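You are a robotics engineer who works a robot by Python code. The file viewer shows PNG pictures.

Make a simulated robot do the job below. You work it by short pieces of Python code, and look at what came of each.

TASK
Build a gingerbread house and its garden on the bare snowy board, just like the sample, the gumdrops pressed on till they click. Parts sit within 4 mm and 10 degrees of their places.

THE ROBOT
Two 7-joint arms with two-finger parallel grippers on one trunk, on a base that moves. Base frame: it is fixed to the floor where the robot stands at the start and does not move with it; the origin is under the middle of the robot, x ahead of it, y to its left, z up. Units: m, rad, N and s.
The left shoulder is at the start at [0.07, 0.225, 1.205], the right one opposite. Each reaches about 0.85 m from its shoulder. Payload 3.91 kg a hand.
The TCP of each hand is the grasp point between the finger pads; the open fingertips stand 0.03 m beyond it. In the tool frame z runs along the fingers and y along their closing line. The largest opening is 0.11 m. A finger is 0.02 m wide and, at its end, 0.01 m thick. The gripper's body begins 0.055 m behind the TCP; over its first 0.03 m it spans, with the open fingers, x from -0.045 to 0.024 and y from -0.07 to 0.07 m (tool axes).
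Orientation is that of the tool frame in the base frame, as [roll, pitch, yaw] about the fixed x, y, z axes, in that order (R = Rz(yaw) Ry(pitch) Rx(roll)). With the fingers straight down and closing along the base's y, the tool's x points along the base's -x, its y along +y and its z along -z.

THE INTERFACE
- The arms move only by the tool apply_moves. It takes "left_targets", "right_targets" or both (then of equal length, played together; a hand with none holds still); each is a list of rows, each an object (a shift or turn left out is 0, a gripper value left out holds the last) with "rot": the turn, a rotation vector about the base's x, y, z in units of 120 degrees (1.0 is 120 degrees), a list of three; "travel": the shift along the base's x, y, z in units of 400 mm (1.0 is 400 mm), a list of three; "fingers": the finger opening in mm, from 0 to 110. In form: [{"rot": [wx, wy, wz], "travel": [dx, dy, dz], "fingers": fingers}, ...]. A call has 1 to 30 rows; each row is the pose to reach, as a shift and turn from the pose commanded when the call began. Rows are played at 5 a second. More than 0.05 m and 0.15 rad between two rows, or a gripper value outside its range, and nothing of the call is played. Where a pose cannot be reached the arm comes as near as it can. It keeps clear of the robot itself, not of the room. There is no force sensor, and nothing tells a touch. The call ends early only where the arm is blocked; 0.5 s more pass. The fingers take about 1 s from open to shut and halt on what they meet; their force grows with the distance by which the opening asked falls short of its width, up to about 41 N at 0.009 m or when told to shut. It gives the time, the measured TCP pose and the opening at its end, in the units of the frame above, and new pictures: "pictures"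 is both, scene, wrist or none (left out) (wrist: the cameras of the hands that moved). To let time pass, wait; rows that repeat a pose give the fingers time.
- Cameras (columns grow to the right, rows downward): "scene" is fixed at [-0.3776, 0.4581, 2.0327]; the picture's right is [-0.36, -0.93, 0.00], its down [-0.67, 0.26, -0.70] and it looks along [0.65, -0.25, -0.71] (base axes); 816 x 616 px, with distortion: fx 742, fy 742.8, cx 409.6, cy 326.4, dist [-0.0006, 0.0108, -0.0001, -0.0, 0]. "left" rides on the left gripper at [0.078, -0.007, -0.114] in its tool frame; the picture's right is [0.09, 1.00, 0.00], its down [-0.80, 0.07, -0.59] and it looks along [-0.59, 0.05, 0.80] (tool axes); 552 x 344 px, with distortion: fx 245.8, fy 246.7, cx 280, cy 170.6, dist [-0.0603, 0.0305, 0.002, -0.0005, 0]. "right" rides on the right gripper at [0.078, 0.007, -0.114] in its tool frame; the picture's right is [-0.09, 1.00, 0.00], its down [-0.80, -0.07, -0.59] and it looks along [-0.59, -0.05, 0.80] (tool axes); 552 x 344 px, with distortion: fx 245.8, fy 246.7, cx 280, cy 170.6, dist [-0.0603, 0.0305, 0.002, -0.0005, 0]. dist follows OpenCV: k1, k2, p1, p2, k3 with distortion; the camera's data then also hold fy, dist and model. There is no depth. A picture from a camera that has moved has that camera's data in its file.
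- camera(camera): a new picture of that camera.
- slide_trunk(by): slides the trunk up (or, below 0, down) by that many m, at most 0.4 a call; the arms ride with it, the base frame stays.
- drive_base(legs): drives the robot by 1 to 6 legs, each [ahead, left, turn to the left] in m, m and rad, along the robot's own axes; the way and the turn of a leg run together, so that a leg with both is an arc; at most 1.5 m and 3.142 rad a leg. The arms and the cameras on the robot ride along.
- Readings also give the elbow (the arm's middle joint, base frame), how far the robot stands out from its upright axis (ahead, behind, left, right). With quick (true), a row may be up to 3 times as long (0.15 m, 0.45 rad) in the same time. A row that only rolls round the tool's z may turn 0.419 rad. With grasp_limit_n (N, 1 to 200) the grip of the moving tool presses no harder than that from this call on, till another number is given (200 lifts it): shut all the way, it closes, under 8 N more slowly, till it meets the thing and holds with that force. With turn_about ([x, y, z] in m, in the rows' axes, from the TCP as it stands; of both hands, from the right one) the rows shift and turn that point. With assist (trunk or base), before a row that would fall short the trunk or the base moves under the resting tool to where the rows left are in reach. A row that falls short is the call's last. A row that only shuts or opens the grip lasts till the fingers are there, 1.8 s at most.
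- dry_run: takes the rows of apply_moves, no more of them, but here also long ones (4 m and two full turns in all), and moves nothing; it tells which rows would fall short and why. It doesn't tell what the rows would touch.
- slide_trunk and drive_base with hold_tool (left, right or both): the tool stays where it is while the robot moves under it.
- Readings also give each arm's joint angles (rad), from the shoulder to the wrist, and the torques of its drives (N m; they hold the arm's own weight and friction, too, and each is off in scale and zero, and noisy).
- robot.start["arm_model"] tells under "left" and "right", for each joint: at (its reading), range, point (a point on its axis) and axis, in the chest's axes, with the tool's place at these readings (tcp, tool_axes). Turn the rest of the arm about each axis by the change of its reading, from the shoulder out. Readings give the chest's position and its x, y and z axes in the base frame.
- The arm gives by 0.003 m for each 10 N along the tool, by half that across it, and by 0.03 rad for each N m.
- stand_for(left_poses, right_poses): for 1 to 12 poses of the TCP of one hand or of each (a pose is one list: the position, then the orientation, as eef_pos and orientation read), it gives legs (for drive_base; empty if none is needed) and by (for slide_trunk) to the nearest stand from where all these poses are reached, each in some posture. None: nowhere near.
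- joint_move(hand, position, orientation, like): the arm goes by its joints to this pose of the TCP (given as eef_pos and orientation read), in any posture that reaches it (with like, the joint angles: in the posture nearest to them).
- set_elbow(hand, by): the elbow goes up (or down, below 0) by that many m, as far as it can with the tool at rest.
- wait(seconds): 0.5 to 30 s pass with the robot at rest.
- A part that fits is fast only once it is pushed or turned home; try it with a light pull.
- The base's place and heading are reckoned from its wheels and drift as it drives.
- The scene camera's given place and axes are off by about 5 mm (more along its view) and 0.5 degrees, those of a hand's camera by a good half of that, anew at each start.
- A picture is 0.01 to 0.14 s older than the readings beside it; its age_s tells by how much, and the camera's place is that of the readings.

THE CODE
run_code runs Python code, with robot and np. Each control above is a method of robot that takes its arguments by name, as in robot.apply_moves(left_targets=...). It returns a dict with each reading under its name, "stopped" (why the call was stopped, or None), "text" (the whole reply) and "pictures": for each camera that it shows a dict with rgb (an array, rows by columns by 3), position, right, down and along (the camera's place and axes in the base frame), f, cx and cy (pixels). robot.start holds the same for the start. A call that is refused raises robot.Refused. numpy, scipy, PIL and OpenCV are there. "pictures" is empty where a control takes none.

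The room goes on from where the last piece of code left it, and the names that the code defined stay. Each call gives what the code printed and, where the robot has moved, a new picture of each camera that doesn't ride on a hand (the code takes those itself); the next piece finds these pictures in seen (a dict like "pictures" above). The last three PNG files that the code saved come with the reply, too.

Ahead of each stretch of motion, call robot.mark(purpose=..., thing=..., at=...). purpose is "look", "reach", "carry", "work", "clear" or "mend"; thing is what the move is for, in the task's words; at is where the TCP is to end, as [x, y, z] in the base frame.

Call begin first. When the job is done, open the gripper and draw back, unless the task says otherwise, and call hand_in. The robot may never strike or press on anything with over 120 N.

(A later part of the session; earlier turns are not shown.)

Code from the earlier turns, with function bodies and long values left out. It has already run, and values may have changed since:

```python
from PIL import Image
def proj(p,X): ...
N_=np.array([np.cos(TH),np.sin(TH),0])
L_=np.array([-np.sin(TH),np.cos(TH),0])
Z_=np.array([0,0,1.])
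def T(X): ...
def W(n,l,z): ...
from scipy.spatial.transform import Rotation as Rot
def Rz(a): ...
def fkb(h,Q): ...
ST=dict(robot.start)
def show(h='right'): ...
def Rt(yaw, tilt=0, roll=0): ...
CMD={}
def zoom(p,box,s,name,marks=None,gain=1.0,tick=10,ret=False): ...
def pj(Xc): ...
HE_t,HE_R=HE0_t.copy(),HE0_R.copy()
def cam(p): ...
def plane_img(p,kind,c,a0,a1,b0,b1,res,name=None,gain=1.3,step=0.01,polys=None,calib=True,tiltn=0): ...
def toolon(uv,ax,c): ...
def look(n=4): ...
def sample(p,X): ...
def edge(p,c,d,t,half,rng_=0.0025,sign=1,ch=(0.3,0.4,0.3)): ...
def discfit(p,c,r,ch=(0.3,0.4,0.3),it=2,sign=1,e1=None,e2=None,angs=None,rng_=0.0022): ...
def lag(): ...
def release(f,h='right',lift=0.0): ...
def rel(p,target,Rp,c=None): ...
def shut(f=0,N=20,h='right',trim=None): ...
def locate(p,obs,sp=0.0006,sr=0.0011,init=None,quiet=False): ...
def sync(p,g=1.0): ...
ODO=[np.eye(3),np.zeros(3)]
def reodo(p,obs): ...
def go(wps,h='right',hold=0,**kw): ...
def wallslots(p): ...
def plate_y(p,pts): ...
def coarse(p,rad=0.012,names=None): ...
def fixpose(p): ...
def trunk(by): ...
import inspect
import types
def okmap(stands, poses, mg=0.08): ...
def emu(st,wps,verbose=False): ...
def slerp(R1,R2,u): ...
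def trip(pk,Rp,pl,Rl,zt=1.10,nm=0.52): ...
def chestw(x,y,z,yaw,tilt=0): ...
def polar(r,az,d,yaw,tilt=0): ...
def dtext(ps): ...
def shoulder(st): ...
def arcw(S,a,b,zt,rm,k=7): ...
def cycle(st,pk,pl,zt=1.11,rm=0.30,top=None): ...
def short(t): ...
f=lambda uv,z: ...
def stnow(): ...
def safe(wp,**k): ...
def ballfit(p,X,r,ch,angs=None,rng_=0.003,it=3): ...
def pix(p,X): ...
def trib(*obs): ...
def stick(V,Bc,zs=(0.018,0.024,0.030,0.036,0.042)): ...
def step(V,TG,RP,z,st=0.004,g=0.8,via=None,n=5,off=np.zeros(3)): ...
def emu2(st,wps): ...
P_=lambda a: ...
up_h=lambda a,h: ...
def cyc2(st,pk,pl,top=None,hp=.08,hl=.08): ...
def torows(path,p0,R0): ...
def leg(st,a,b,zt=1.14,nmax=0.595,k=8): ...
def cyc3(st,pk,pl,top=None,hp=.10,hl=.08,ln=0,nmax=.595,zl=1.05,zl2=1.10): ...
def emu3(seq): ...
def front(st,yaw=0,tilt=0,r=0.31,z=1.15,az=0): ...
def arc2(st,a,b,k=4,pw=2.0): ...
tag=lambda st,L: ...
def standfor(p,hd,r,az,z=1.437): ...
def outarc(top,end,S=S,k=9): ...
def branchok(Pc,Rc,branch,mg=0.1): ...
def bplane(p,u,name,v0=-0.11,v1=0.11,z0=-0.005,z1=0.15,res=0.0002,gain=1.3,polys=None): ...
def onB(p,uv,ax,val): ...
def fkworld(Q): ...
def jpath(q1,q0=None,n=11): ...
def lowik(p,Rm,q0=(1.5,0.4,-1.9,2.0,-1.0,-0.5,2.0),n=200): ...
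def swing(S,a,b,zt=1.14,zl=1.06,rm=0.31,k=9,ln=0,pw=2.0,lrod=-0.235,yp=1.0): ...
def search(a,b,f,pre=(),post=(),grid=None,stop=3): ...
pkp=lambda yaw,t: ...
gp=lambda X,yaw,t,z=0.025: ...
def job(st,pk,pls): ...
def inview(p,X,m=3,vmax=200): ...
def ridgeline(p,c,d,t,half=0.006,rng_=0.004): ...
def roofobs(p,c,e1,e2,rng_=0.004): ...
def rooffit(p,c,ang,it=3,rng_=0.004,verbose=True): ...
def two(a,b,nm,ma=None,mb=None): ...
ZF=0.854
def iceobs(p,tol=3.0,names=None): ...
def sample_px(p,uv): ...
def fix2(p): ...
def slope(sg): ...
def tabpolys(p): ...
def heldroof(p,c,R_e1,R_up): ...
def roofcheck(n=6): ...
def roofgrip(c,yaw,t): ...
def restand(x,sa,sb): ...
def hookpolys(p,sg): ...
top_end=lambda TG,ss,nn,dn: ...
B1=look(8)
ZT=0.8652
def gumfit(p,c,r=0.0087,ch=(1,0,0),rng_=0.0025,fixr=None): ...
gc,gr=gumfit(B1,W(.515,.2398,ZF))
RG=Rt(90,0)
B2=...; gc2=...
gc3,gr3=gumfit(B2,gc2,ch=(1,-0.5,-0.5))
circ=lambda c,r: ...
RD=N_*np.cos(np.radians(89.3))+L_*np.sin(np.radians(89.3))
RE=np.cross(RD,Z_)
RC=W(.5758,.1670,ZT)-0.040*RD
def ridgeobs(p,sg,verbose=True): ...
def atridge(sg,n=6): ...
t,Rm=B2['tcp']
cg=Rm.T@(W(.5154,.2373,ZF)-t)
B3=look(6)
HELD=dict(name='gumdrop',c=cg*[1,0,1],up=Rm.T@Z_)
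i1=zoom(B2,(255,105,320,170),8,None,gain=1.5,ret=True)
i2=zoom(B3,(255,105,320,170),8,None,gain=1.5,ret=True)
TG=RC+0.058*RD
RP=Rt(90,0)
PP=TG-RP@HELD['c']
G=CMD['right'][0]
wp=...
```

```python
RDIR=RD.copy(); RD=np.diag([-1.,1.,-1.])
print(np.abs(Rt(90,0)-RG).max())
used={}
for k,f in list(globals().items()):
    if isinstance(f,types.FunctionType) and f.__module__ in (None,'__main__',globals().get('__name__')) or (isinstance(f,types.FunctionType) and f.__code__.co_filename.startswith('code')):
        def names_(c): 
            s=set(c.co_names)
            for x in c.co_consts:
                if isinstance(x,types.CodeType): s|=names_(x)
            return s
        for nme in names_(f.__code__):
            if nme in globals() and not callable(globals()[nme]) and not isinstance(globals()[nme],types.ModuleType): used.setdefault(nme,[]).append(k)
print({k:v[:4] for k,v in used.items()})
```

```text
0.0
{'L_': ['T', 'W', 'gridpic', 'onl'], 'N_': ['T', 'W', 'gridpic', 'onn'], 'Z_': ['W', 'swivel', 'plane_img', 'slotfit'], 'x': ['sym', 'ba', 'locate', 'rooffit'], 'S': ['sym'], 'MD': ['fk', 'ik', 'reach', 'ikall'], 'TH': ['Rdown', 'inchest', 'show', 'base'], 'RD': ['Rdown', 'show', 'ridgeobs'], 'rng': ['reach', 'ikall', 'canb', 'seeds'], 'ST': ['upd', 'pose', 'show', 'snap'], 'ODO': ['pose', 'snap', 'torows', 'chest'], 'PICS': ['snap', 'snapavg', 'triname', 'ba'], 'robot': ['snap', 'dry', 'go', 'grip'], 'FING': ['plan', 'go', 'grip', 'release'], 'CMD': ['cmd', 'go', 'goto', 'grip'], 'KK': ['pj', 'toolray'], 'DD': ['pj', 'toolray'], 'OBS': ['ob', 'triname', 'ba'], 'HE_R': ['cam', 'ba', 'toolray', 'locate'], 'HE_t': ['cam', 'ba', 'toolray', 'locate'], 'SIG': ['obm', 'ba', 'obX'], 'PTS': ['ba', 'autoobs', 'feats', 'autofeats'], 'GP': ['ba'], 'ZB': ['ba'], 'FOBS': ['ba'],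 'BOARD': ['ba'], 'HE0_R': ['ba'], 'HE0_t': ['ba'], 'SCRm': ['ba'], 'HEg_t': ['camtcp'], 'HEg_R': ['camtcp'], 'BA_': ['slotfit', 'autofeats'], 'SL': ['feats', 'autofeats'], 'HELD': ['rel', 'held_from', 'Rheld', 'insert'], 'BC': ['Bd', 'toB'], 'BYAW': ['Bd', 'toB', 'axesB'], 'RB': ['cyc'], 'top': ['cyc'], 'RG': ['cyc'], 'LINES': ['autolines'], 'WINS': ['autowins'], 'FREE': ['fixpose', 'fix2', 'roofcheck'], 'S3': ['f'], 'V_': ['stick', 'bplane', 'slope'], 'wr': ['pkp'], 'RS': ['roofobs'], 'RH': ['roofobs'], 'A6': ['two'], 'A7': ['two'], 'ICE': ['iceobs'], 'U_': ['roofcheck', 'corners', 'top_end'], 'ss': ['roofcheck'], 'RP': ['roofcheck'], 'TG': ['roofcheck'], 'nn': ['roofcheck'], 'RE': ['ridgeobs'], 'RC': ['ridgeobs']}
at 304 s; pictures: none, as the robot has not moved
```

```python
src=inspect.getsource(ridgeobs).replace('RD','RDIR'); exec(src,globals())
HELD['c']=np.array([-0.0001,0,0.0334])
TG=RC+0.058*RDIR; RP=Rt(90,0); PP=TG-RP@HELD['c']; G=CMD['right'][0]
wp=[(G+Z_*0.012,RP,None,0.012),(G+Z_*0.036-L_*0.015,RP,None,0.025),(PP+Z_*0.026-RE*0.012,RP,None,0.025),(PP+Z_*0.019,RP,None,0.012),(PP+Z_*0.012,RP,None,0.006)]
print([np.round(T(w[0]),4).tolist() for w in wp])
assert min(w[0][2] for w in wp[1:])>0.909
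if safe(wp):
    robot.mark(purpose='carry',thing='gumdrop',at=PP.tolist())
    go(wp); lag(); V=atridge(1); d=rel(V,TG,RP); m=zoom(V,(225,60,350,175),8,'a.png')
```

```text
[[0.5156, 0.2381, 0.8994], [0.5156, 0.2231, 0.9234], [0.564, 0.185, 0.9246], [0.576, 0.1849, 0.9176], [0.576, 0.1849, 0.9106]]
true-cmd mm [ 1.2 -1.1 -1.5] deg [-0.17  0.19  0.13] w 0.0171 t 305.9 tq [18.23, -1.17, 6.15, -0.05, 0.08, -0.08, 0.0]
s30+ 0.6 | s30- -1.1 | s50+ 0.6 | s50- -1.3 | h1_d1 0.4 | h1_d-1 -0.4
locate: shift [-0.9   0.28  0.33] [-0. -0.  0.] res px [0.4, 0.3, 0.4, 0.6, 0.0, 0.0]
locate: shift [-0.91  0.26  0.33] [-0. -0.  0.] res px [0.4, 0.3, 0.3, 0.6, 0.0]
part minus place mm [ 0.18 -0.97 10.87] deg [-0.17  0.19  0.13]
at 306 s; pictures: scene, a.png
```

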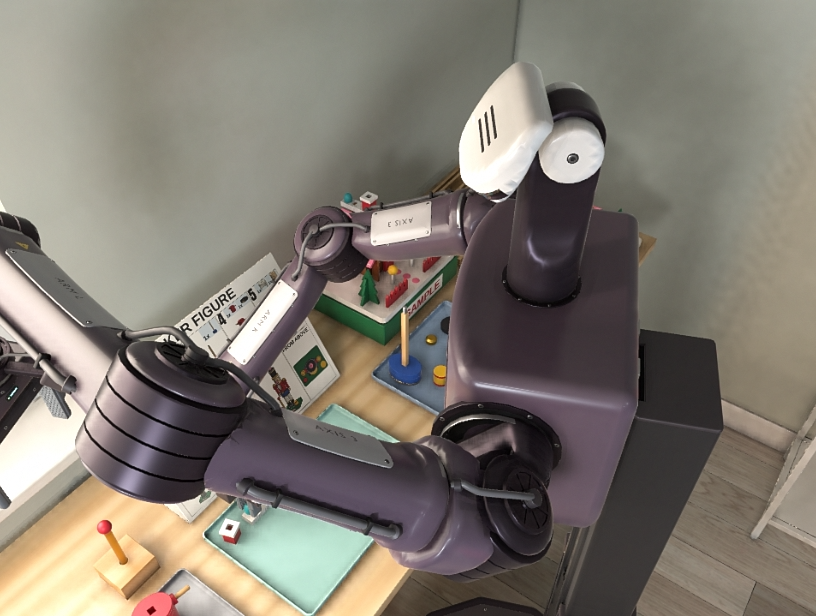

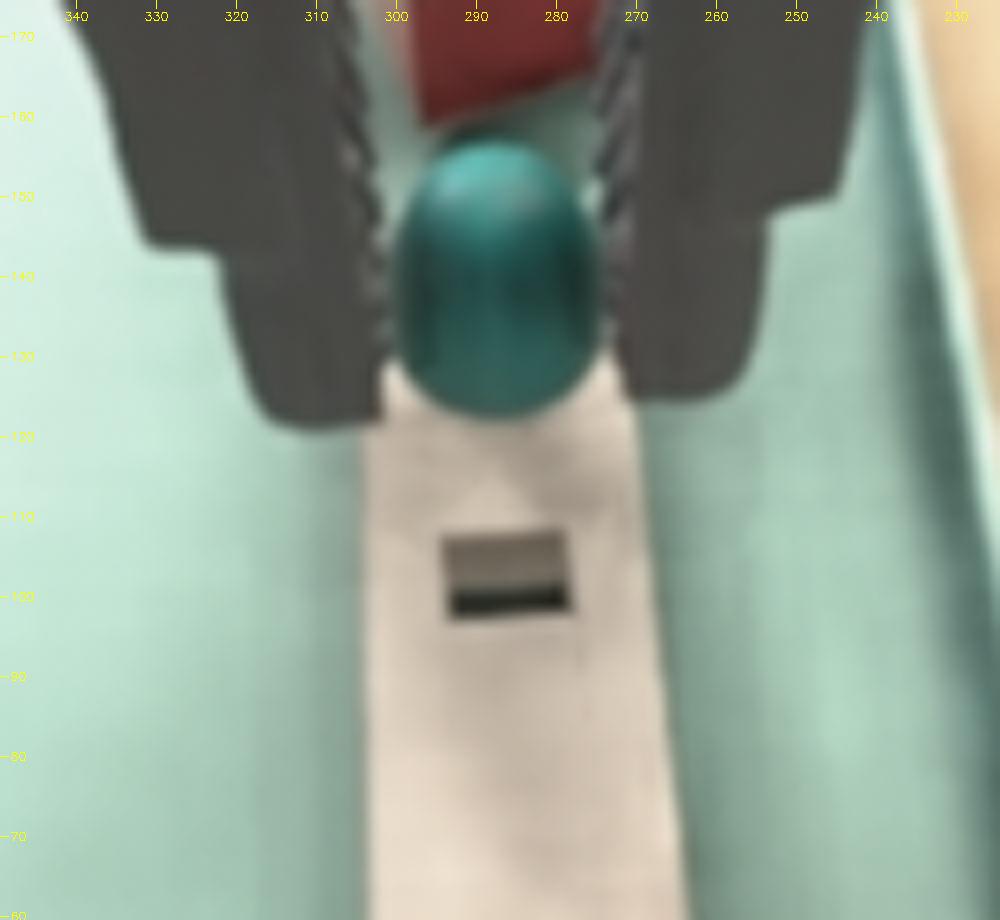

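```python
def gumheld(p):
    t,Rm=p['fit']; c=t+Rm@HELD['c']; d=Rm[:,0]*[1,1,0]; e2=np.cross(Z_,d); th=np.radians(np.arange(-60,61,10)); r=0.0083
    o=np.array([edge(p,c+r*(np.cos(a)*d+np.sin(a)*e2),np.cos(a)*d+np.sin(a)*e2,-np.sin(a)*d+np.cos(a)*e2,0.001,0.002,1,(1,0,0)) for a in th])
    A=np.c_[np.cos(th),np.sin(th),np.ones(len(th))]; x=np.linalg.lstsq(A,o,rcond=None)[0]; y=np.linalg.lstsq(A[:,:2],o,rcond=None)[0]
    print('foot: free r',np.round(x*1000,2),'fixed r',np.round(y*1000,2)); return x,y
x,y=gumheld(V)
HELD['c']=HELD['c']+np.array([0.5*(x[0]+y[0]),0,0])*0.7; print(HELD['c'])
d=rel(V,TG,RP); c,Rc=CMD['right']; v=-W(d[0],d[1],0)/1000*0.9
go([(c+v-Z_*(d[2]-9.3)/1000,Rc,None,0.002),(c+v-Z_*(d[2]-3.5)/1000,Rc,None,0.002)]); lag(); V=atridge(1); d=rel(V,TG,RP); gumheld(V); m=zoom(V,(225,60,350,175),8,'a.png')
```

```text
foot: free r [-0.44  0.16  0.49] fixed r [0.15 0.16]
[-0.0002  0.      0.0334]
part minus place mm [ 0.18 -0.87 10.87] deg [-0.17  0.19  0.13]
true-cmd mm [-0.3 -0.7  0.3] deg [-0.15  0.22  0.09] w 0.0171 t 307.3 tq [18.05, -1.2, 6.01, -0.22, 0.06, 0.01, -0.01]
s30+ 0.1 | s30- -0.1 | h1_d-1 1.1
locate: shift [-0.1  -1.09 -0.01] [-0. -0. -0.] res px [0.0, 0.0, 0.0]
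locate: shift [-0.1 -1.1  0. ] [-0. -0. -0.] res px [0.0, 0.0, 0.0]
part minus place mm [-0.67 -1.01  4.91] deg [-0.15  0.22  0.09]
foot: free r [ 0.81  0.04 -0.22] fixed r [0.56 0.04]
at 307 s; pictures: scene, a.png
```

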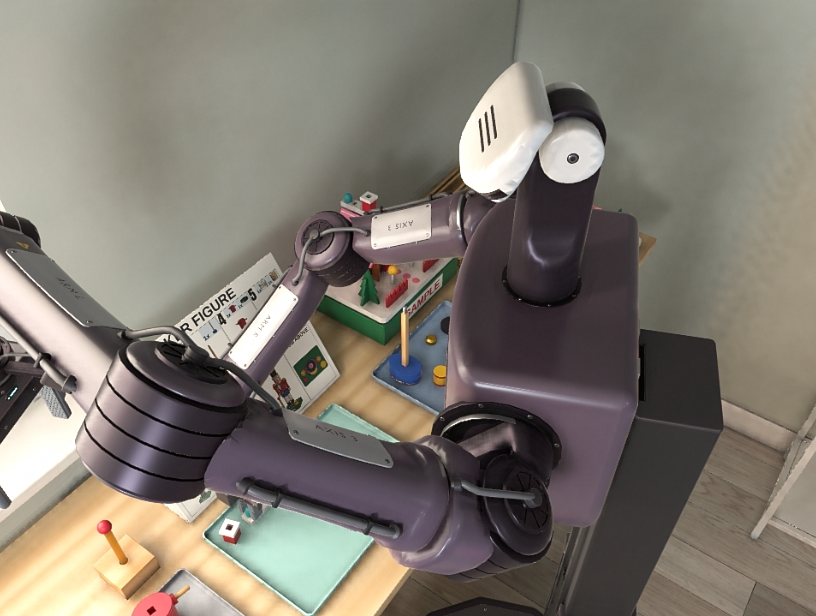

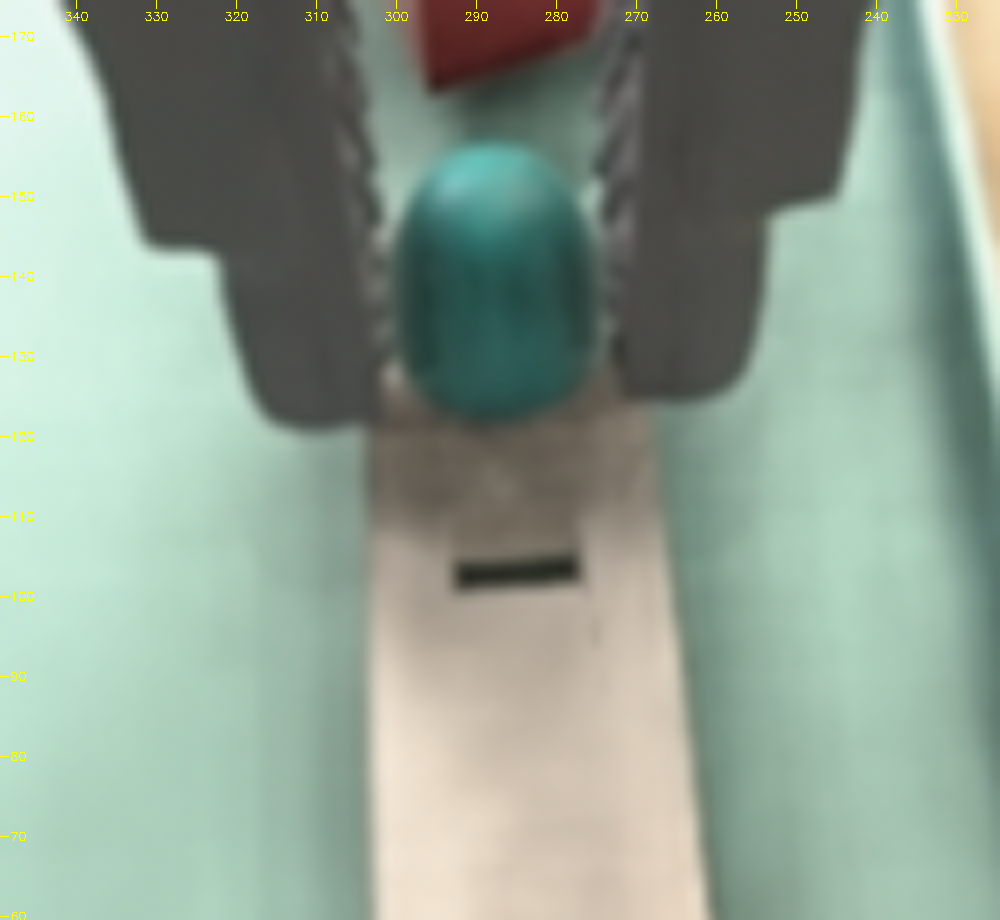

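```python
def tq(n=6):
    v=[]
    for i in range(n):
        r=robot.camera(camera='right'); v.append(r['right_joint torques'])
    return np.mean(v,0)
def force(t0,t1=None):
    "force on the tool (table axes) from the change of the first four torques"
    t1=tq() if t1 is None else t1
    p,Rm,ps=fkworld(np.array(ST['right_joint angles'])); A=ODO[0]@Rot.from_matrix(np.array(ST['chest axes']).T).as_matrix()
    As=fkb('right',np.atleast_2d(ST['right_joint angles']))[3][0]@A.T; J=np.cross(As,p[0]-ps[0])[:4]
    F=np.linalg.lstsq(J,-(t1-t0)[:4],rcond=None)[0]; print('force',np.round(T(F),1)); return T(F)
tq0=tq(); print(tq0); VA=V
c,Rc=CMD['right']; z0=d[2]
robot.mark(purpose='work',thing='gumdrop',at=PP.tolist())
go([(c+W(0.0004,0.0004,-0.0065),Rc,None,0.002)]); lag(); force(tq0); V=atridge(1); d=rel(V,TG,RP); gumheld(V); m=zoom(V,(225,60,350,175),8,'a.png',gain=1.3)
```

```text
Traceback (most recent call last):
  File "code197", line 12, in <module>
    tq0=tq(); print(tq0); VA=V
  File "code197", line 4, in tq
    r=robot.camera(camera='right'); v.append(r['right_joint torques'])
                                             ~^^^^^^^^^^^^^^^^^^^^^^^
KeyError: 'right_joint torques'
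at 307 s; pictures: none, as the robot has not moved
```

```python
tq=lambda:np.array(ST['right_joint torques'])
tq0=(tq()+np.array([18.23,-1.17,6.15,-0.05,0.08,-0.08,0.0]))/2; VA=V
c,Rc=CMD['right']
robot.mark(purpose='work',thing='gumdrop',at=PP.tolist())
go([(c+W(0.0004,0.0004,-0.0065),Rc,None,0.002)]); lag(); force(tq0); V=atridge(1); d=rel(V,TG,RP); gumheld(V); m=zoom(V,(225,60,350,175),8,'a.png',gain=1.3)
```

```text
true-cmd mm [ 1.7 -0.4  2.7] deg [-0.15  0.09 -0.01] w 0.0171 t 308.6 tq [14.9, -2.21, 4.79, -0.22, 0.45, 0.14, -0.06]
force [-1.2 -4.2 11.7]
s30- -1.8
FEW FEATURES
part minus place mm [1.88 0.77 0.87] deg [-0.15  0.09 -0.01]
foot: free r [ 1.81  0.22 -1.1 ] fixed r [0.5  0.22]
at 309 s; pictures: scene, a.png
```

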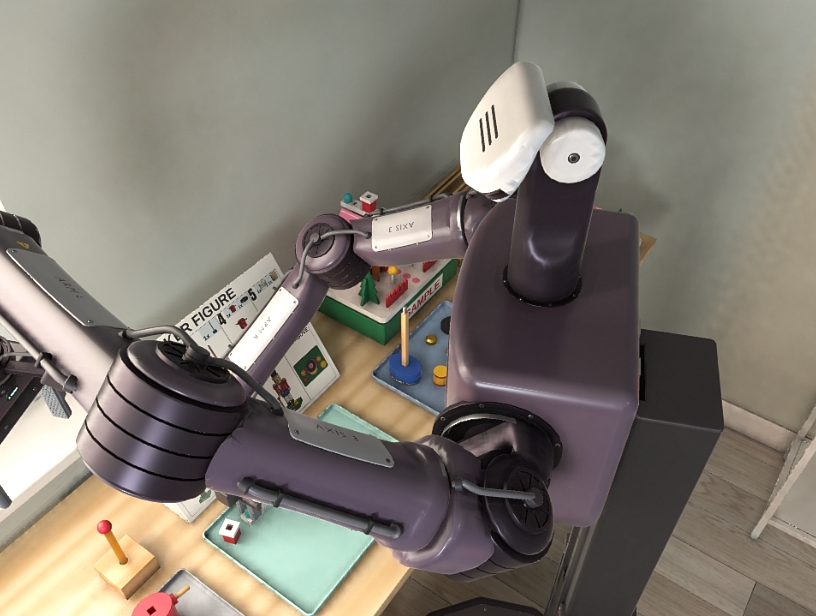

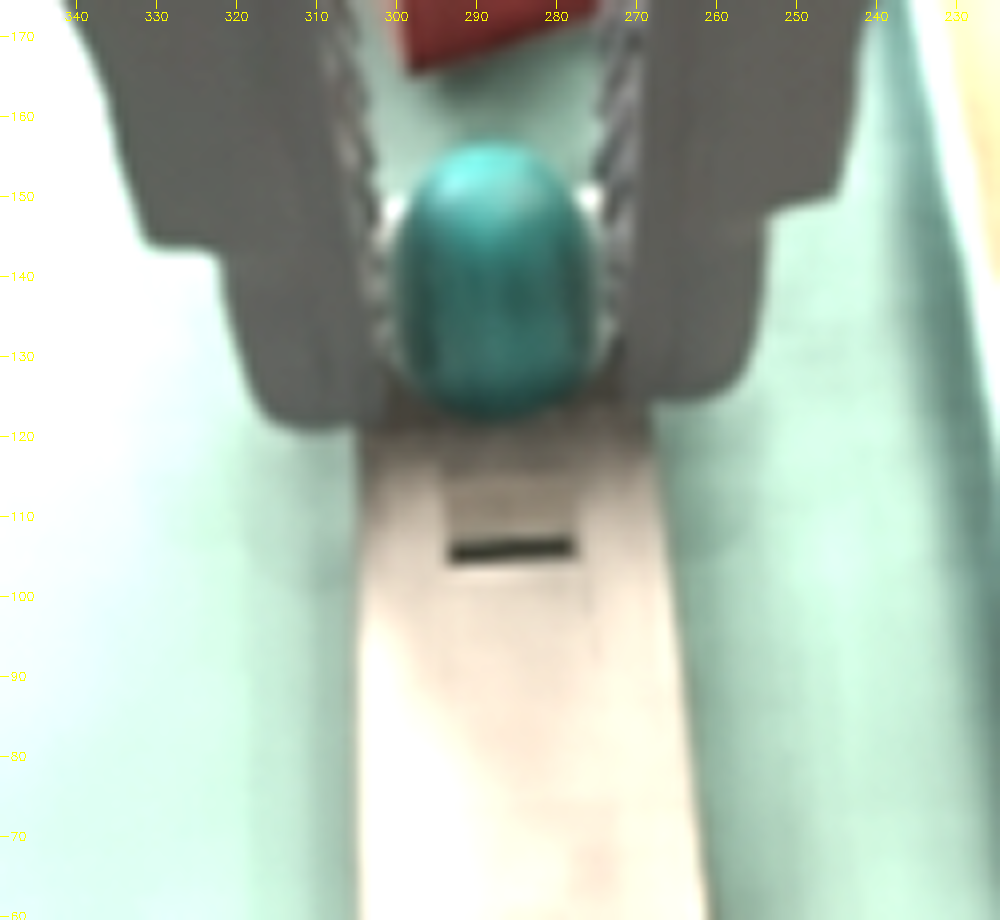

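```python
def band(p,u0=280,u1=292,v0=95,v1=116):
    g=p['rgb'][v0:v1,u0:u1].astype(float).mean((1,2)); k=g.argmin(); lo,hi=max(k-3,0),k+4
    w=np.clip(g[lo:hi].max()*0.0+min(g[lo],g[min(hi,len(g))-1])-g[lo:hi],0,None); return round(v0+(w*np.arange(lo,lo+len(w))).sum()/w.sum(),2)
def gumtop(p):
    g=p['rgb'][:,284:292].astype(float); s=(g[...,1]-g[...,0]).mean(1); v=np.arange(115,165); s=s[115:165]; w=np.clip(s-0.45*s.max(),0,0.2*s.max()); return round((w*v).sum()/w.sum(),2)
VB=V; print(band(VA),band(VB),gumtop(VA),gumtop(VB))
c,Rc=CMD['right']
go([(c+W(-0.0008,0,-0.005),Rc,None,0.002)]); lag(); force(tq0); V=look(6); V['fit']=V['tcp']; d=rel(V,TG,RP); print(band(V),gumtop(V)); m=zoom(V,(225,60,350,175),8,'a.png',gain=1.3)
```

```text
103.08 105.93 144.87 148.27
true-cmd mm [ 2.4 -0.3  7.6] deg [-0.09 -0.09 -0.01] w 0.0171 t 309.5 tq [10.64, -2.12, 3.42, -0.14, 0.77, 0.19, -0.09]
force [-1.6 -6.3 23.2]
part minus place mm [1.9  0.97 0.74] deg [-0.09 -0.09 -0.01]
105.95 148.17
at 310 s; pictures: scene, a.png
```

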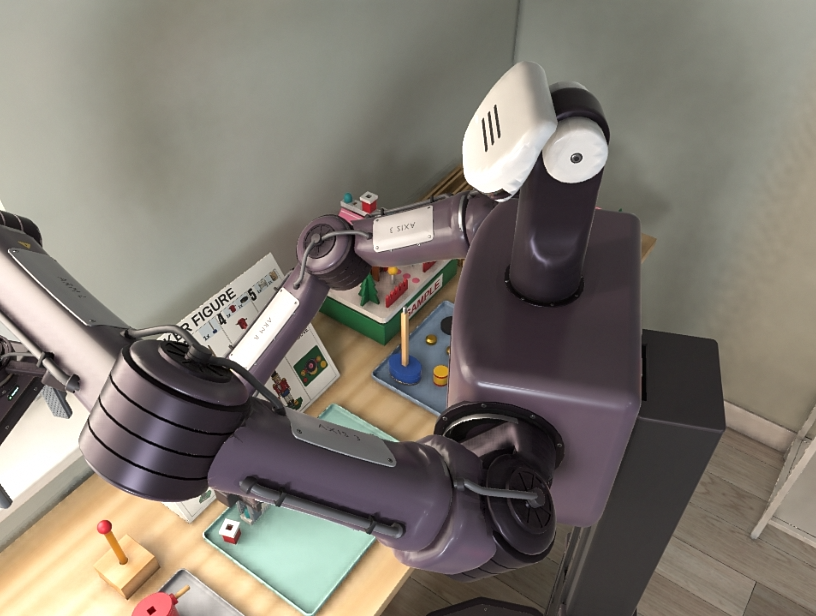

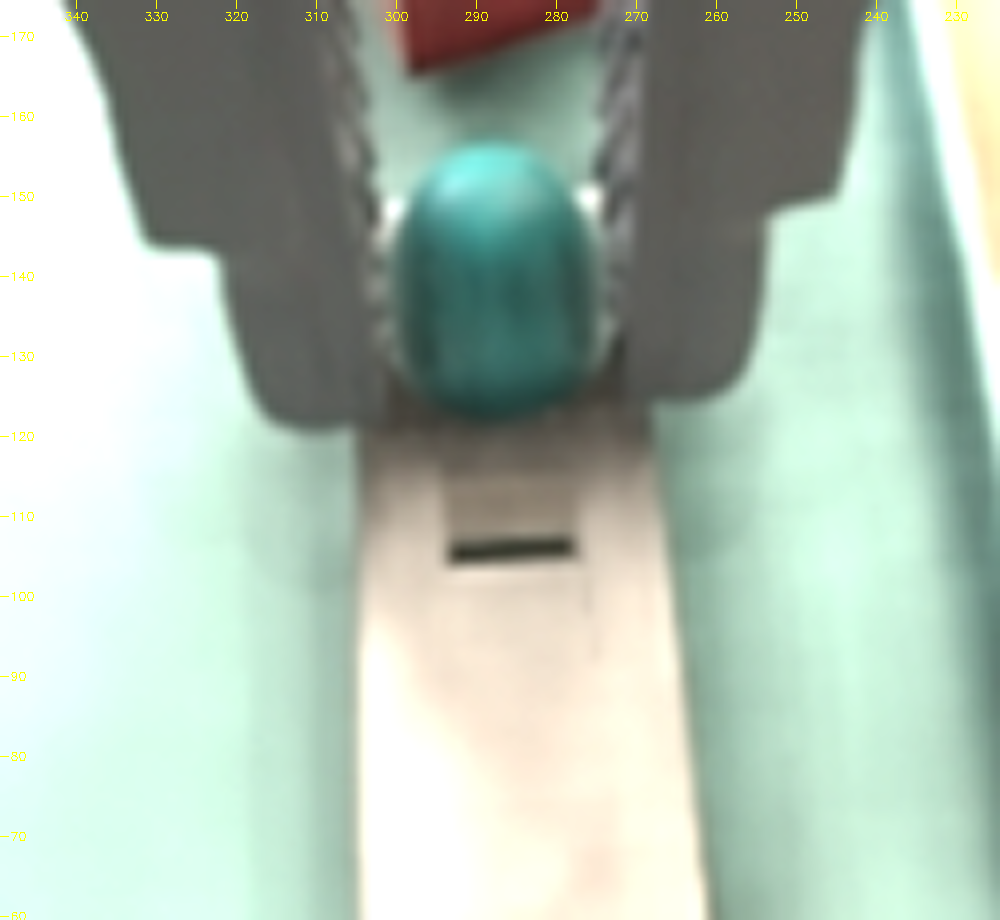

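```python
VC=V
for g_ in (0,0.001,0.002):
    P3=HELD['c']+np.array([0.0216,0,g_]); print(g_,'near edge of the hole would be at row',pj(((P3-HE_t)@HE_R)[None])[0])
g=VC['rgb'][100:112,282:290].astype(float).mean((1,2)); print(np.round(g))
c,Rc=CMD['right']
go([(c+W(0.001,0,0.0076),Rc,None,0.004),(c+W(0.001,0,0.0116),Rc,None,0.002)]); lag(); force(tq0); V=look(6); V['fit']=V['tcp']; d=rel(V,TG,RP); print(band(V),gumtop(V))
i1=zoom(VC,(245,10,330,175),6,None,gain=1.2,ret=True); i2=zoom(V,(245,10,330,175),6,None,gain=1.2,ret=True); Image.fromarray(np.hstack([i1,i2])).save('a.png')
```

```text
0 near edge of the hole would be at row [285.1506 102.4253]
0.001 near edge of the hole would be at row [285.1201 101.826 ]
0.002 near edge of the hole would be at row [285.09   101.2332]
[165. 163. 167. 163. 117.  61.  45.  73. 105. 107. 102.  98.]
true-cmd mm [-0.6 -0.2 -0.3] deg [0.05 0.1  0.  ] w 0.0171 t 311.5 tq [17.85, -1.77, 6.2, -0.14, -0.05, -0.11, 0.04]
force [-0.4 -1.7  2.1]
part minus place mm [-0.24  1.11  4.43] deg [0.05 0.1  0.  ]
105.72 147.26
at 311 s; pictures: scene, a.png
```

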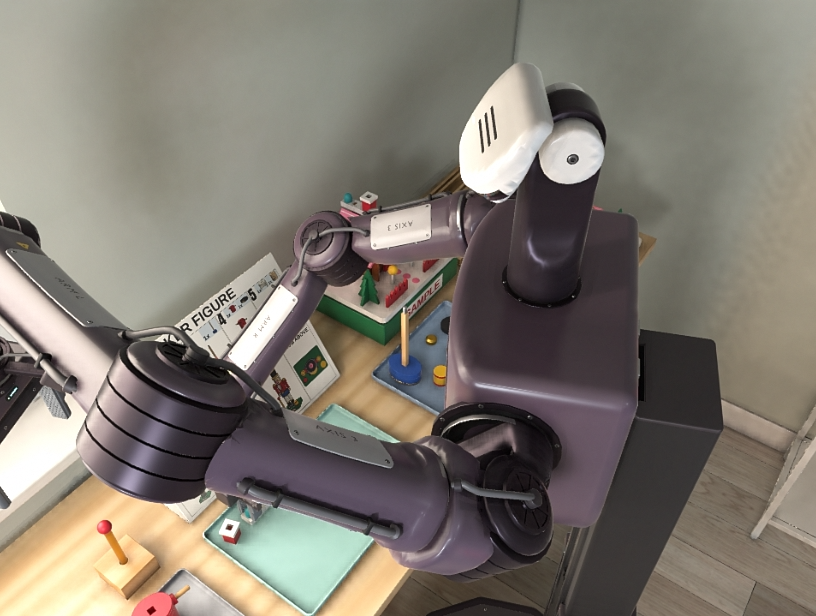

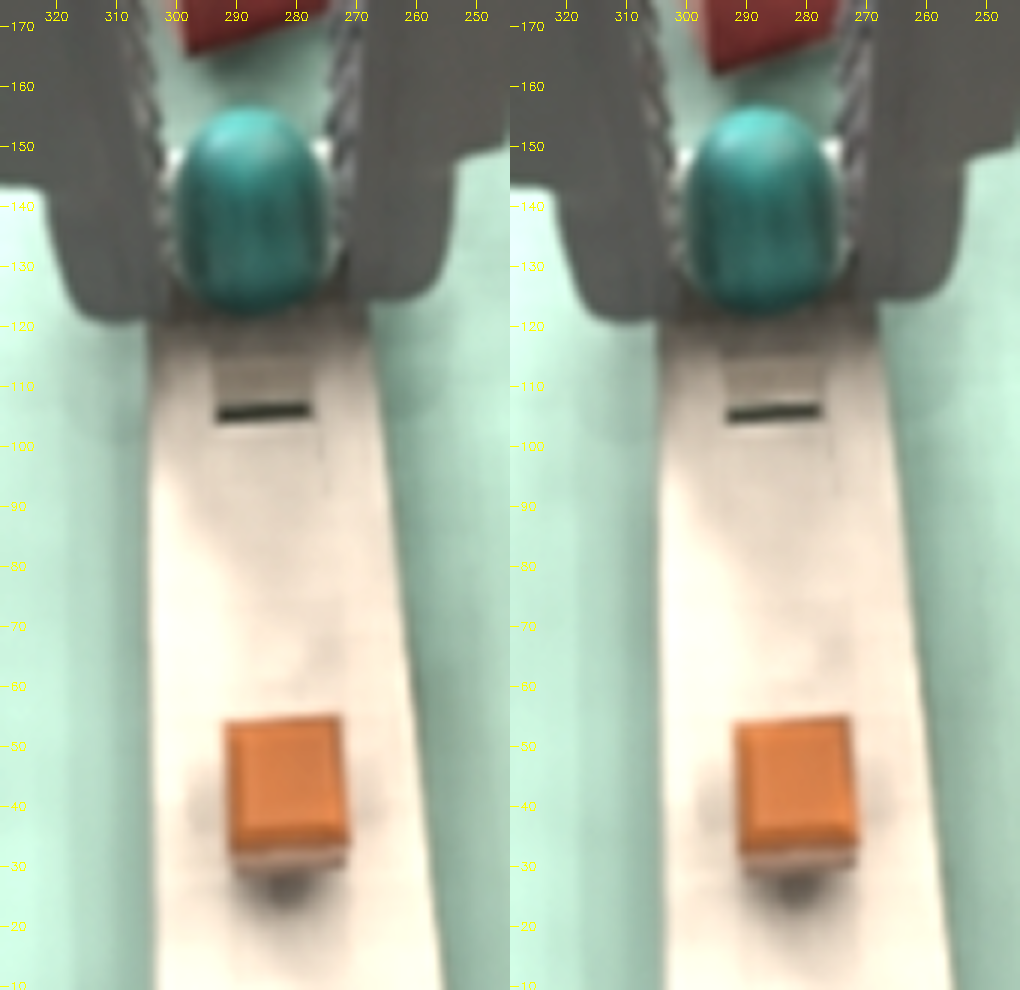

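```python
c,Rc=CMD['right']
go([(c-Z_*0.0042,Rc,None,0.002)]); lag()
c=CMD['right'][0]
robot.mark(purpose='clear',thing='gumdrop',at=(c+Z_*0.03).tolist()); release(28)
ZC=0.8872; CH=W(.5782,.2335,ZC); ang=16.5
def sqfit(p,c,ang,h,sign,ch=(1,1,1),sides=(0,1,2,3),rng_=0.002):
    "centre and angle of a square of half size h lying level at c"
    c=np.array(c,float)
    for it in range(3):
        A=[];y=[]
        for k in sides:
            a=np.radians(ang+90*k); d=N_*np.cos(a)+L_*np.sin(a); t=np.cross(Z_,d)
            for s in (-0.5,0.5):
                X=c+h*d+s*h*t
                if inview(p,X,3,200)[0]: A.append([d@N_,d@L_,-s*h,1]); y.append(edge(p,X,d,t,0.25*h,rng_,sign,ch))
        A=np.array(A);y=np.array(y); x=np.linalg.lstsq(A,y,rcond=None)[0]; c=c+x[0]*N_+x[1]*L_; ang+=np.degrees(x[2]); h+=x[3]
    print('square',np.round(T(c),4),'ang %.1f half %.2f'%(ang,h*1000),np.round((y-A@x)*1000,2).tolist()); return c,ang
CH,ang=sqfit(B2,CH,ang,0.0051,1)
RH_=Rt(90+ang,0); G=CH-Z_*0.009+Z_*0.03
wp=[(c+Z_*0.024,Rc,30,0.015),(c+Z_*0.034+L_*0.012,Rt(95),38,0.025),(G+Z_*0.022,RH_,40,0.025),(G,RH_,40,0.01)]
print([np.round(T(w[0]),4).tolist() for w in wp])
if safe(wp):
    robot.mark(purpose='reach',thing='chimney',at=G.tolist())
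    go(wp); lag(); show(); B4=look(8); m=zoom(B4,(200,0,380,200),5,'a.png')
    CH2,ang2=sqfit(B4,CH,ang,0.0051,1); print('in tool',B4['tcp'][1].T@(CH2-B4['tcp'][0]))
```

```text
true-cmd mm [ 1.3 -0.8  1.1] deg [-0.02  0.19  0.07] w 0.0171 t 312.5 tq [17.87, -0.96, 5.69, -0.09, 0.11, -0.09, -0.02]
square [0.5782 0.2335 0.8872] ang 17.0 half 5.18 [-0.02, -0.06, 0.04, 0.04, -0.04, -0.04, 0.02, 0.06]
[[0.5765, 0.1861, 0.9231], [0.5765, 0.1981, 0.9331], [0.5782, 0.2335, 0.9302], [0.5782, 0.2335, 0.9082]]
true-cmd mm [ 0.8 -2.5  0.4] deg [-0.11 -0.01 -0.26] w 0.0391 t 315.7 tq [18.79, -2.24, 5.08, -1.24, 0.11, 0.01, -0.06]
right t=315.7 nlz [0.5784 0.2305 0.9075] rpy [  0.03   0.06 106.77] w 0.0391 q [ 1.25 -0.13 -2.14  0.81 -0.97  0.1   1.14] trunk 1.4358
square [0.5777 0.2336 0.8872] ang 17.7 half 5.19 [-0.1, 0.05, 0.02, 0.03, 0.07, -0.13, 0.01, 0.04]
in tool [-0.0029  0.0006  0.0213]
at 316 s; pictures: scene, a.png
```

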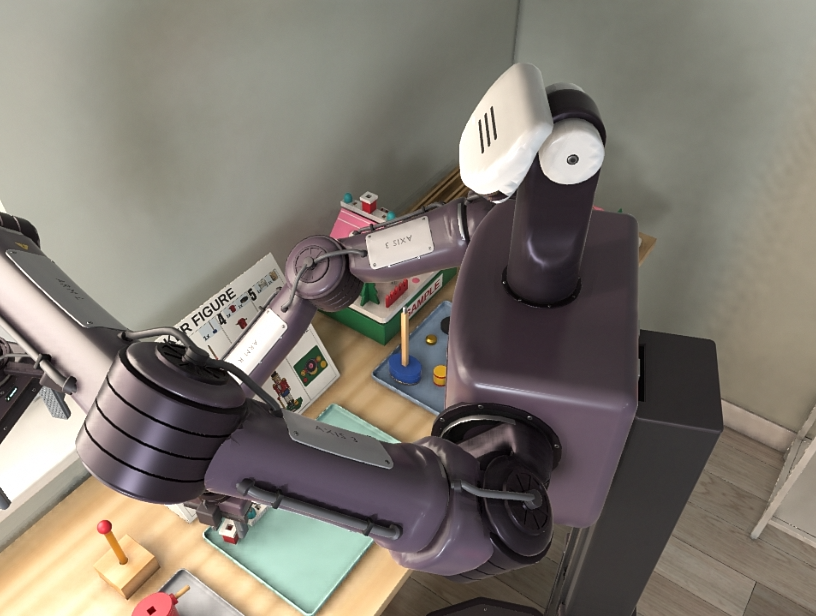

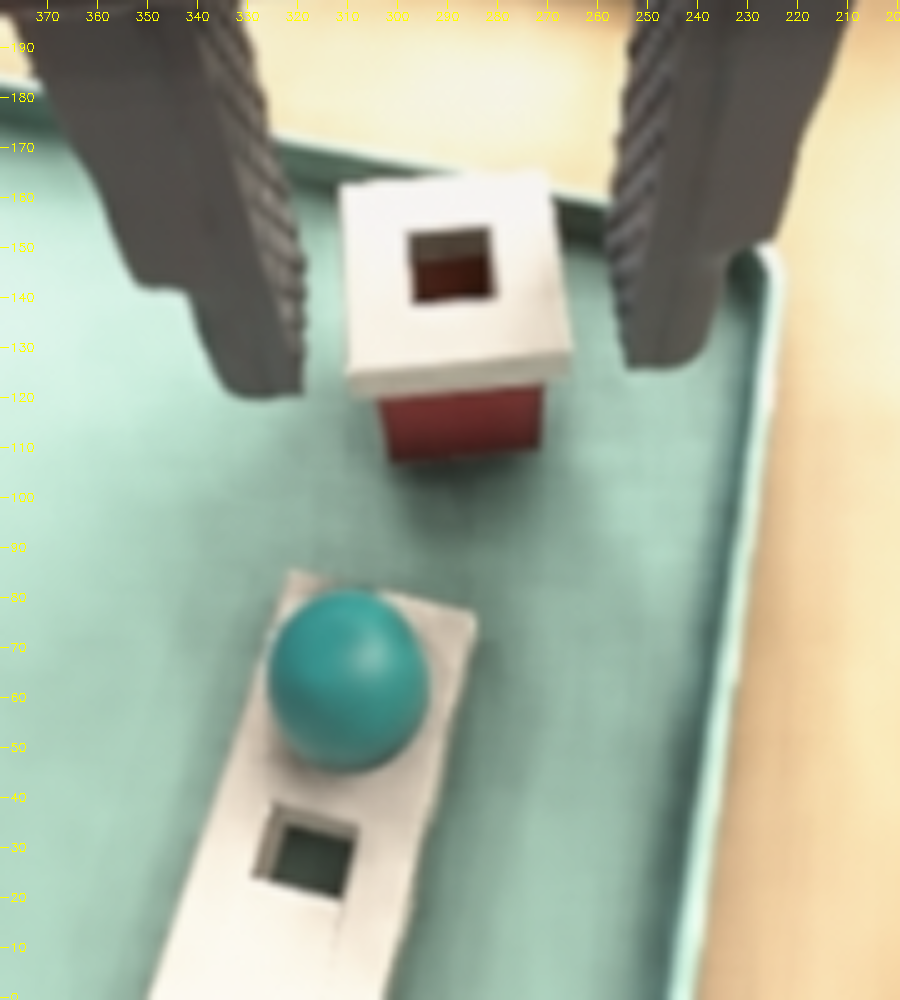

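```python
Rm=B4['tcp'][1]
shut(0,25,trim=Rm@np.array([-0.002,0.0005,0])); B5=look(8); CH3,ang3=sqfit(B5,CH2,ang2,0.0051,1); t,Rm=B5['tcp']; ct=Rm.T@(CH3-t); print('top in tool',ct,'yaw off',ang3+90-np.degrees(np.arctan2(*T(-Rm[:,0])[[1,0]])))
Hh=ZC-ZF
HELD=dict(name='chimney',c=ct*[1,0,1]+np.array([0,0,Hh]),top=ct*[1,0,1])
PK,pa=sqfit(VC,RC+Z_*0.014+W(0.001,0.001,0),-0.7,0.005,1,ch=(0,0,1),rng_=0.003)
TG=RC.copy(); RP=Rt(89.3,0); PP=TG-RP@HELD['c']; B5['fit']=B5['tcp']; sync(B5,0.7); G,Rg=CMD['right']
wp=[(G+Z_*0.015,Rg,None,0.015),(G+Z_*0.044,Rg,None,0.025),(PP+Z_*0.033+L_*0.01,RP,None,0.035),(PP+Z_*0.026,RP,None,0.012),(PP+Z_*0.019,RP,None,0.006)]
print([np.round(T(w[0]),4).tolist() for w in wp], T(PP))
assert abs(PP[2]-0.92)<0.004
if safe(wp):
    robot.mark(purpose='carry',thing='chimney',at=PP.tolist())
    go(wp); lag(); V=atridge(-1); d=rel(V,TG,RP); m=zoom(V,(225,0,350,175),6,'a.png')
```

```text
shut: w 0.0266
square [0.578  0.2341 0.8872] ang 15.8 half 5.20 [-0.12, 0.05, 0.04, 0.03, -0.02, -0.05, 0.1, -0.03]
top in tool [-0.0005 -0.0002  0.0215] yaw off -0.9685966126377537
square [0.5772 0.1294 0.8792] ang -1.2 half 4.93 [-0.04, -0.02, 0.05, 0.01, -0.04, -0.03, 0.03, 0.04]
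[[0.5777, 0.2341, 0.9235], [0.5777, 0.2341, 0.9525], [0.5753, 0.1365, 0.9529], [0.5753, 0.1265, 0.9459], [0.5753, 0.1265, 0.9389]] [0.5753 0.1265 0.9199]
true-cmd mm [ 0.7  0.9 -0.1] deg [0.11 0.03 0.25] w 0.0266 t 319.5 tq [16.85, -0.61, 6.68, 0.26, -0.03, -0.01, -0.02]
s-50+ -0.7 | s-50- 0.7 | s-30+ -0.5 | s-30- 0.4 | h-1_d-1 1.9
locate: shift [ 0.57 -1.91 -0.01] [-0.   -0.    0.01] res px [0.2, 0.2, 0.2, 0.2, 0.0]
locate: shift [ 0.67 -2.8  -0.2 ] [-0.   -0.    0.02] res px [0.3, 0.5, 0.0, 0.1, 0.3, 0.4, 0.3, 0.3, 0.1]
part minus place mm [ 1.35 -1.77 18.69] deg [0.11 0.03 0.27]
at 320 s; pictures: scene, a.png
```

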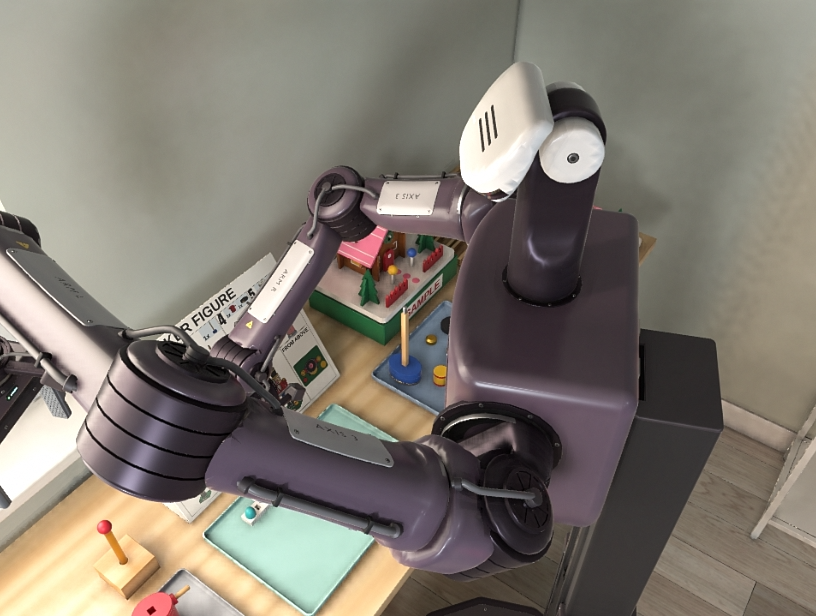

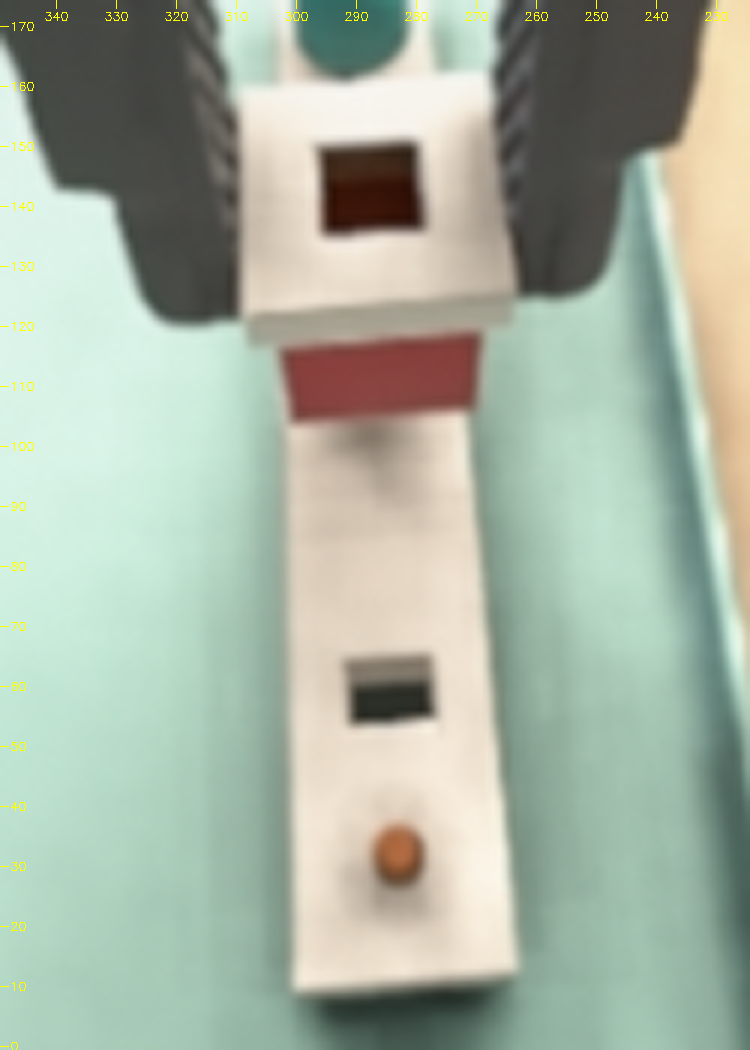

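```python
o=ridgeobs(V,-1); locate(V,o,sp=[0.004,0.004,0.0005],sr=[0.0011,0.0011,0.01]); d=rel(V,TG,RP)
t,Rm=V['fit']; pg,i=discfit(V,RC-0.058*RDIR+Z_*0.0062,0.003,ch=(0,0,1),rng_=0.0015); print('peg',T(pg-(RC-0.058*RDIR))*1000,i)
print('foot corners',toolon(m(291,422),2,HELD['c'][2]),toolon(m(475,410),2,HELD['c'][2]))
print('cap corners',toolon(m(243,314),2,0.0215),toolon(m(516,293),2,0.0215))
CH4,a4=sqfit(V,t+Rm@HELD['top'],0,0.0051,1); print(Rm.T@(CH4-t))
```

```text
s-66+ -0.2 | s-66- 0.3 | s-50+ -0.0 | s-50- -0.1 | s-30+ 0.2 | s-30- -0.3 | end-1 0.2 | h-1_d1 -0.2 | h-1_d-1 0.1
locate: shift [ 0.18 -2.8  -0.18] [0.  0.  0.6] res px [0.0, 0.2, 0.0, 0.1, 0.0, 0.2, 0.3, 0.3, 0.1]
part minus place mm [ 0.85 -1.76 18.71] deg [0.11 0.03 0.85]
peg [-0.1119 -0.4162  6.2   ] [2.9  0.07]
foot corners [0.0111 0.0108 0.0547] [ 0.0114 -0.0109  0.0547]
cap corners [0.0128 0.0133 0.0215] [ 0.0128 -0.0139  0.0215]
square [0.5764 0.1252 0.9171] ang -0.2 half 5.25 [-0.03, -0.07, 0.04, 0.05, -0.08, -0.01, 0.07, 0.03]
[-0.0005 -0.0002  0.0215]
at 320 s; pictures: none, as the robot has not moved
```

```python
HELD['c'][0]=-0.0001; d=rel(V,TG,RP); tq0=tq()
c,Rc=CMD['right']; v=-W(d[0],d[1],0)/1000*0.95; Rc=Rz(np.radians(-0.75))@Rc
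go([(c+v-Z_*(d[2]-16.0)/1000,Rc,None,0.002),(c+v-Z_*(d[2]-10)/1000,Rc,None,0.002)]); lag(); F=force(tq0)
V=look(5); locate(V,ridgeobs(V,-1,False) or [],sp=[0.004,0.004,0.0005]) if False else None
V['fit']=(V['tcp'][0]+W(0.0002,-0.0028,0),Rz(np.radians(0.6))@V['tcp'][1]); o=ridgeobs(V,-1); locate(V,o,sp=[0.004,0.004,0.0005],sr=[0.0011,0.0011,0.01]); d=rel(V,TG,RP)
m=zoom(V,(225,0,350,175),5,'a.png')
```

```text
part minus place mm [ 0.85 -2.16 18.71] deg [0.11 0.03 0.85]
true-cmd mm [0.7 0.8 0.5] deg [ 0.02  0.01 -0.1 ] w 0.0266 t 321.0 tq [17.61, 0.1, 6.34, 0.55, 0.13, -0.06, -0.01]
force [ 1.   3.1 -4.5]
s-66+ 0.4 | s-66- -0.5 | s-50+ 0.5 | s-50- -0.6 | s-30+ 0.5 | s-30- -0.7 | s50+ 0.7 | s50- -1.1 | h-1_d1 0.1 | h-1_d-1 -0.4
locate: shift [-0.5  -2.54  0.12] [-0.   -0.    0.79] res px [0.1, 0.1, 0.0, 0.1, 0.2, 0.2, 0.1, 0.2, 0.2, 0.2]
part minus place mm [-0.66 -0.06 10.87] deg [ 0.02  0.01 -0.06]
at 321 s; pictures: scene, a.png
```

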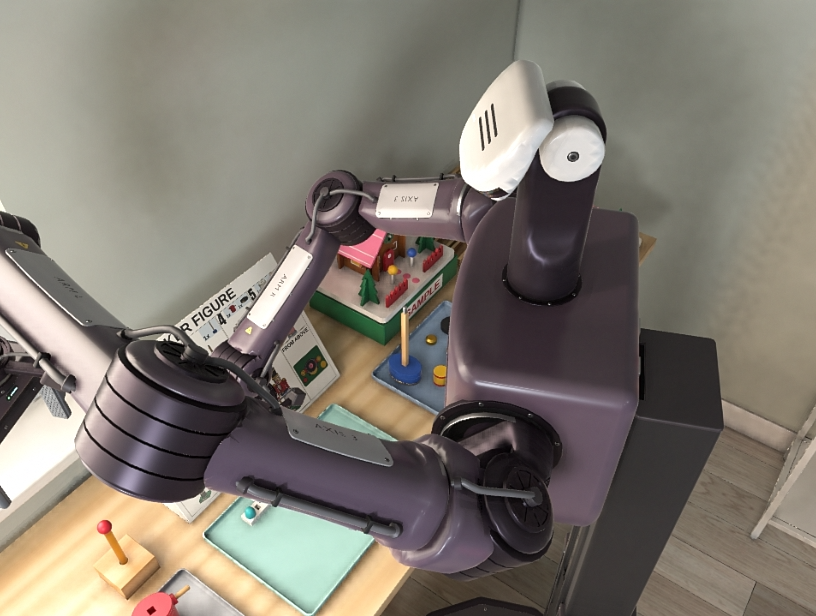

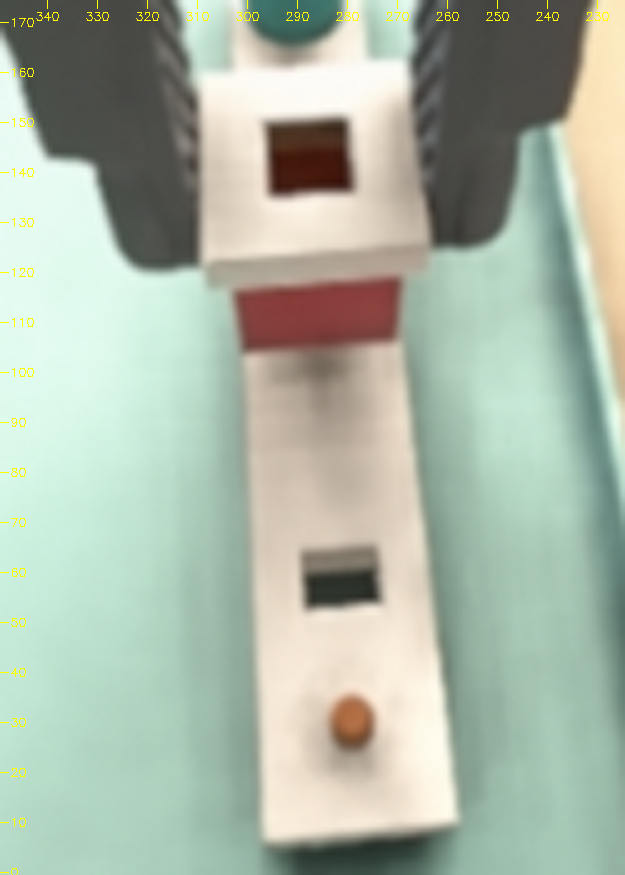

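```python
tq0=tq(); c,Rc=CMD['right']
go([(c+W(0.0004,0,-0.008),Rc,None,0.004),(c+W(0.0004,0,-0.012),Rc,None,0.002)]); lag(); F=force(tq0)
V=look(5); V['fit']=(V['tcp'][0]+W(0.0,-0.0027,0),Rz(np.radians(0.7))@V['tcp'][1]); o=ridgeobs(V,-1); locate(V,o,sp=[0.004,0.004,0.0005],sr=[0.0011,0.0011,0.01]); d=rel(V,TG,RP)
m=zoom(V,(225,0,350,175),5,'a.png')
```

```text
true-cmd mm [0.3 1.6 2. ] deg [-0.08 -0.02 -0.12] w 0.0266 t 322.4 tq [15.76, -0.76, 6.04, -0.04, 0.39, 0.04, -0.06]
force [-1.8 -4.2  8.9]
s-66+ -0.5 | s-66- 0.6 | s-50+ -0.4 | s-50- 0.4 | s-30+ -0.4 | s-30- 0.1 | s50+ 0.1 | s50- -0.5 | h1_e1 -0.0 | h1_e-1 0.1 | h1_d-1 1.3 | h-1_d1 -0.4 | h-1_d-1 0.3
locate: shift [ 0.11 -3.07 -0.25] [-0.01 -0.    1.04] res px [0.1, 0.1, 0.0, 0.1, 0.2, 0.3, 0.1, 0.4, 0.1, 0.0, 0.7, 0.0, 0.2]
part minus place mm [0.04 0.13 0.04] deg [-0.09 -0.02  0.17]
at 322 s; pictures: scene, a.png
```

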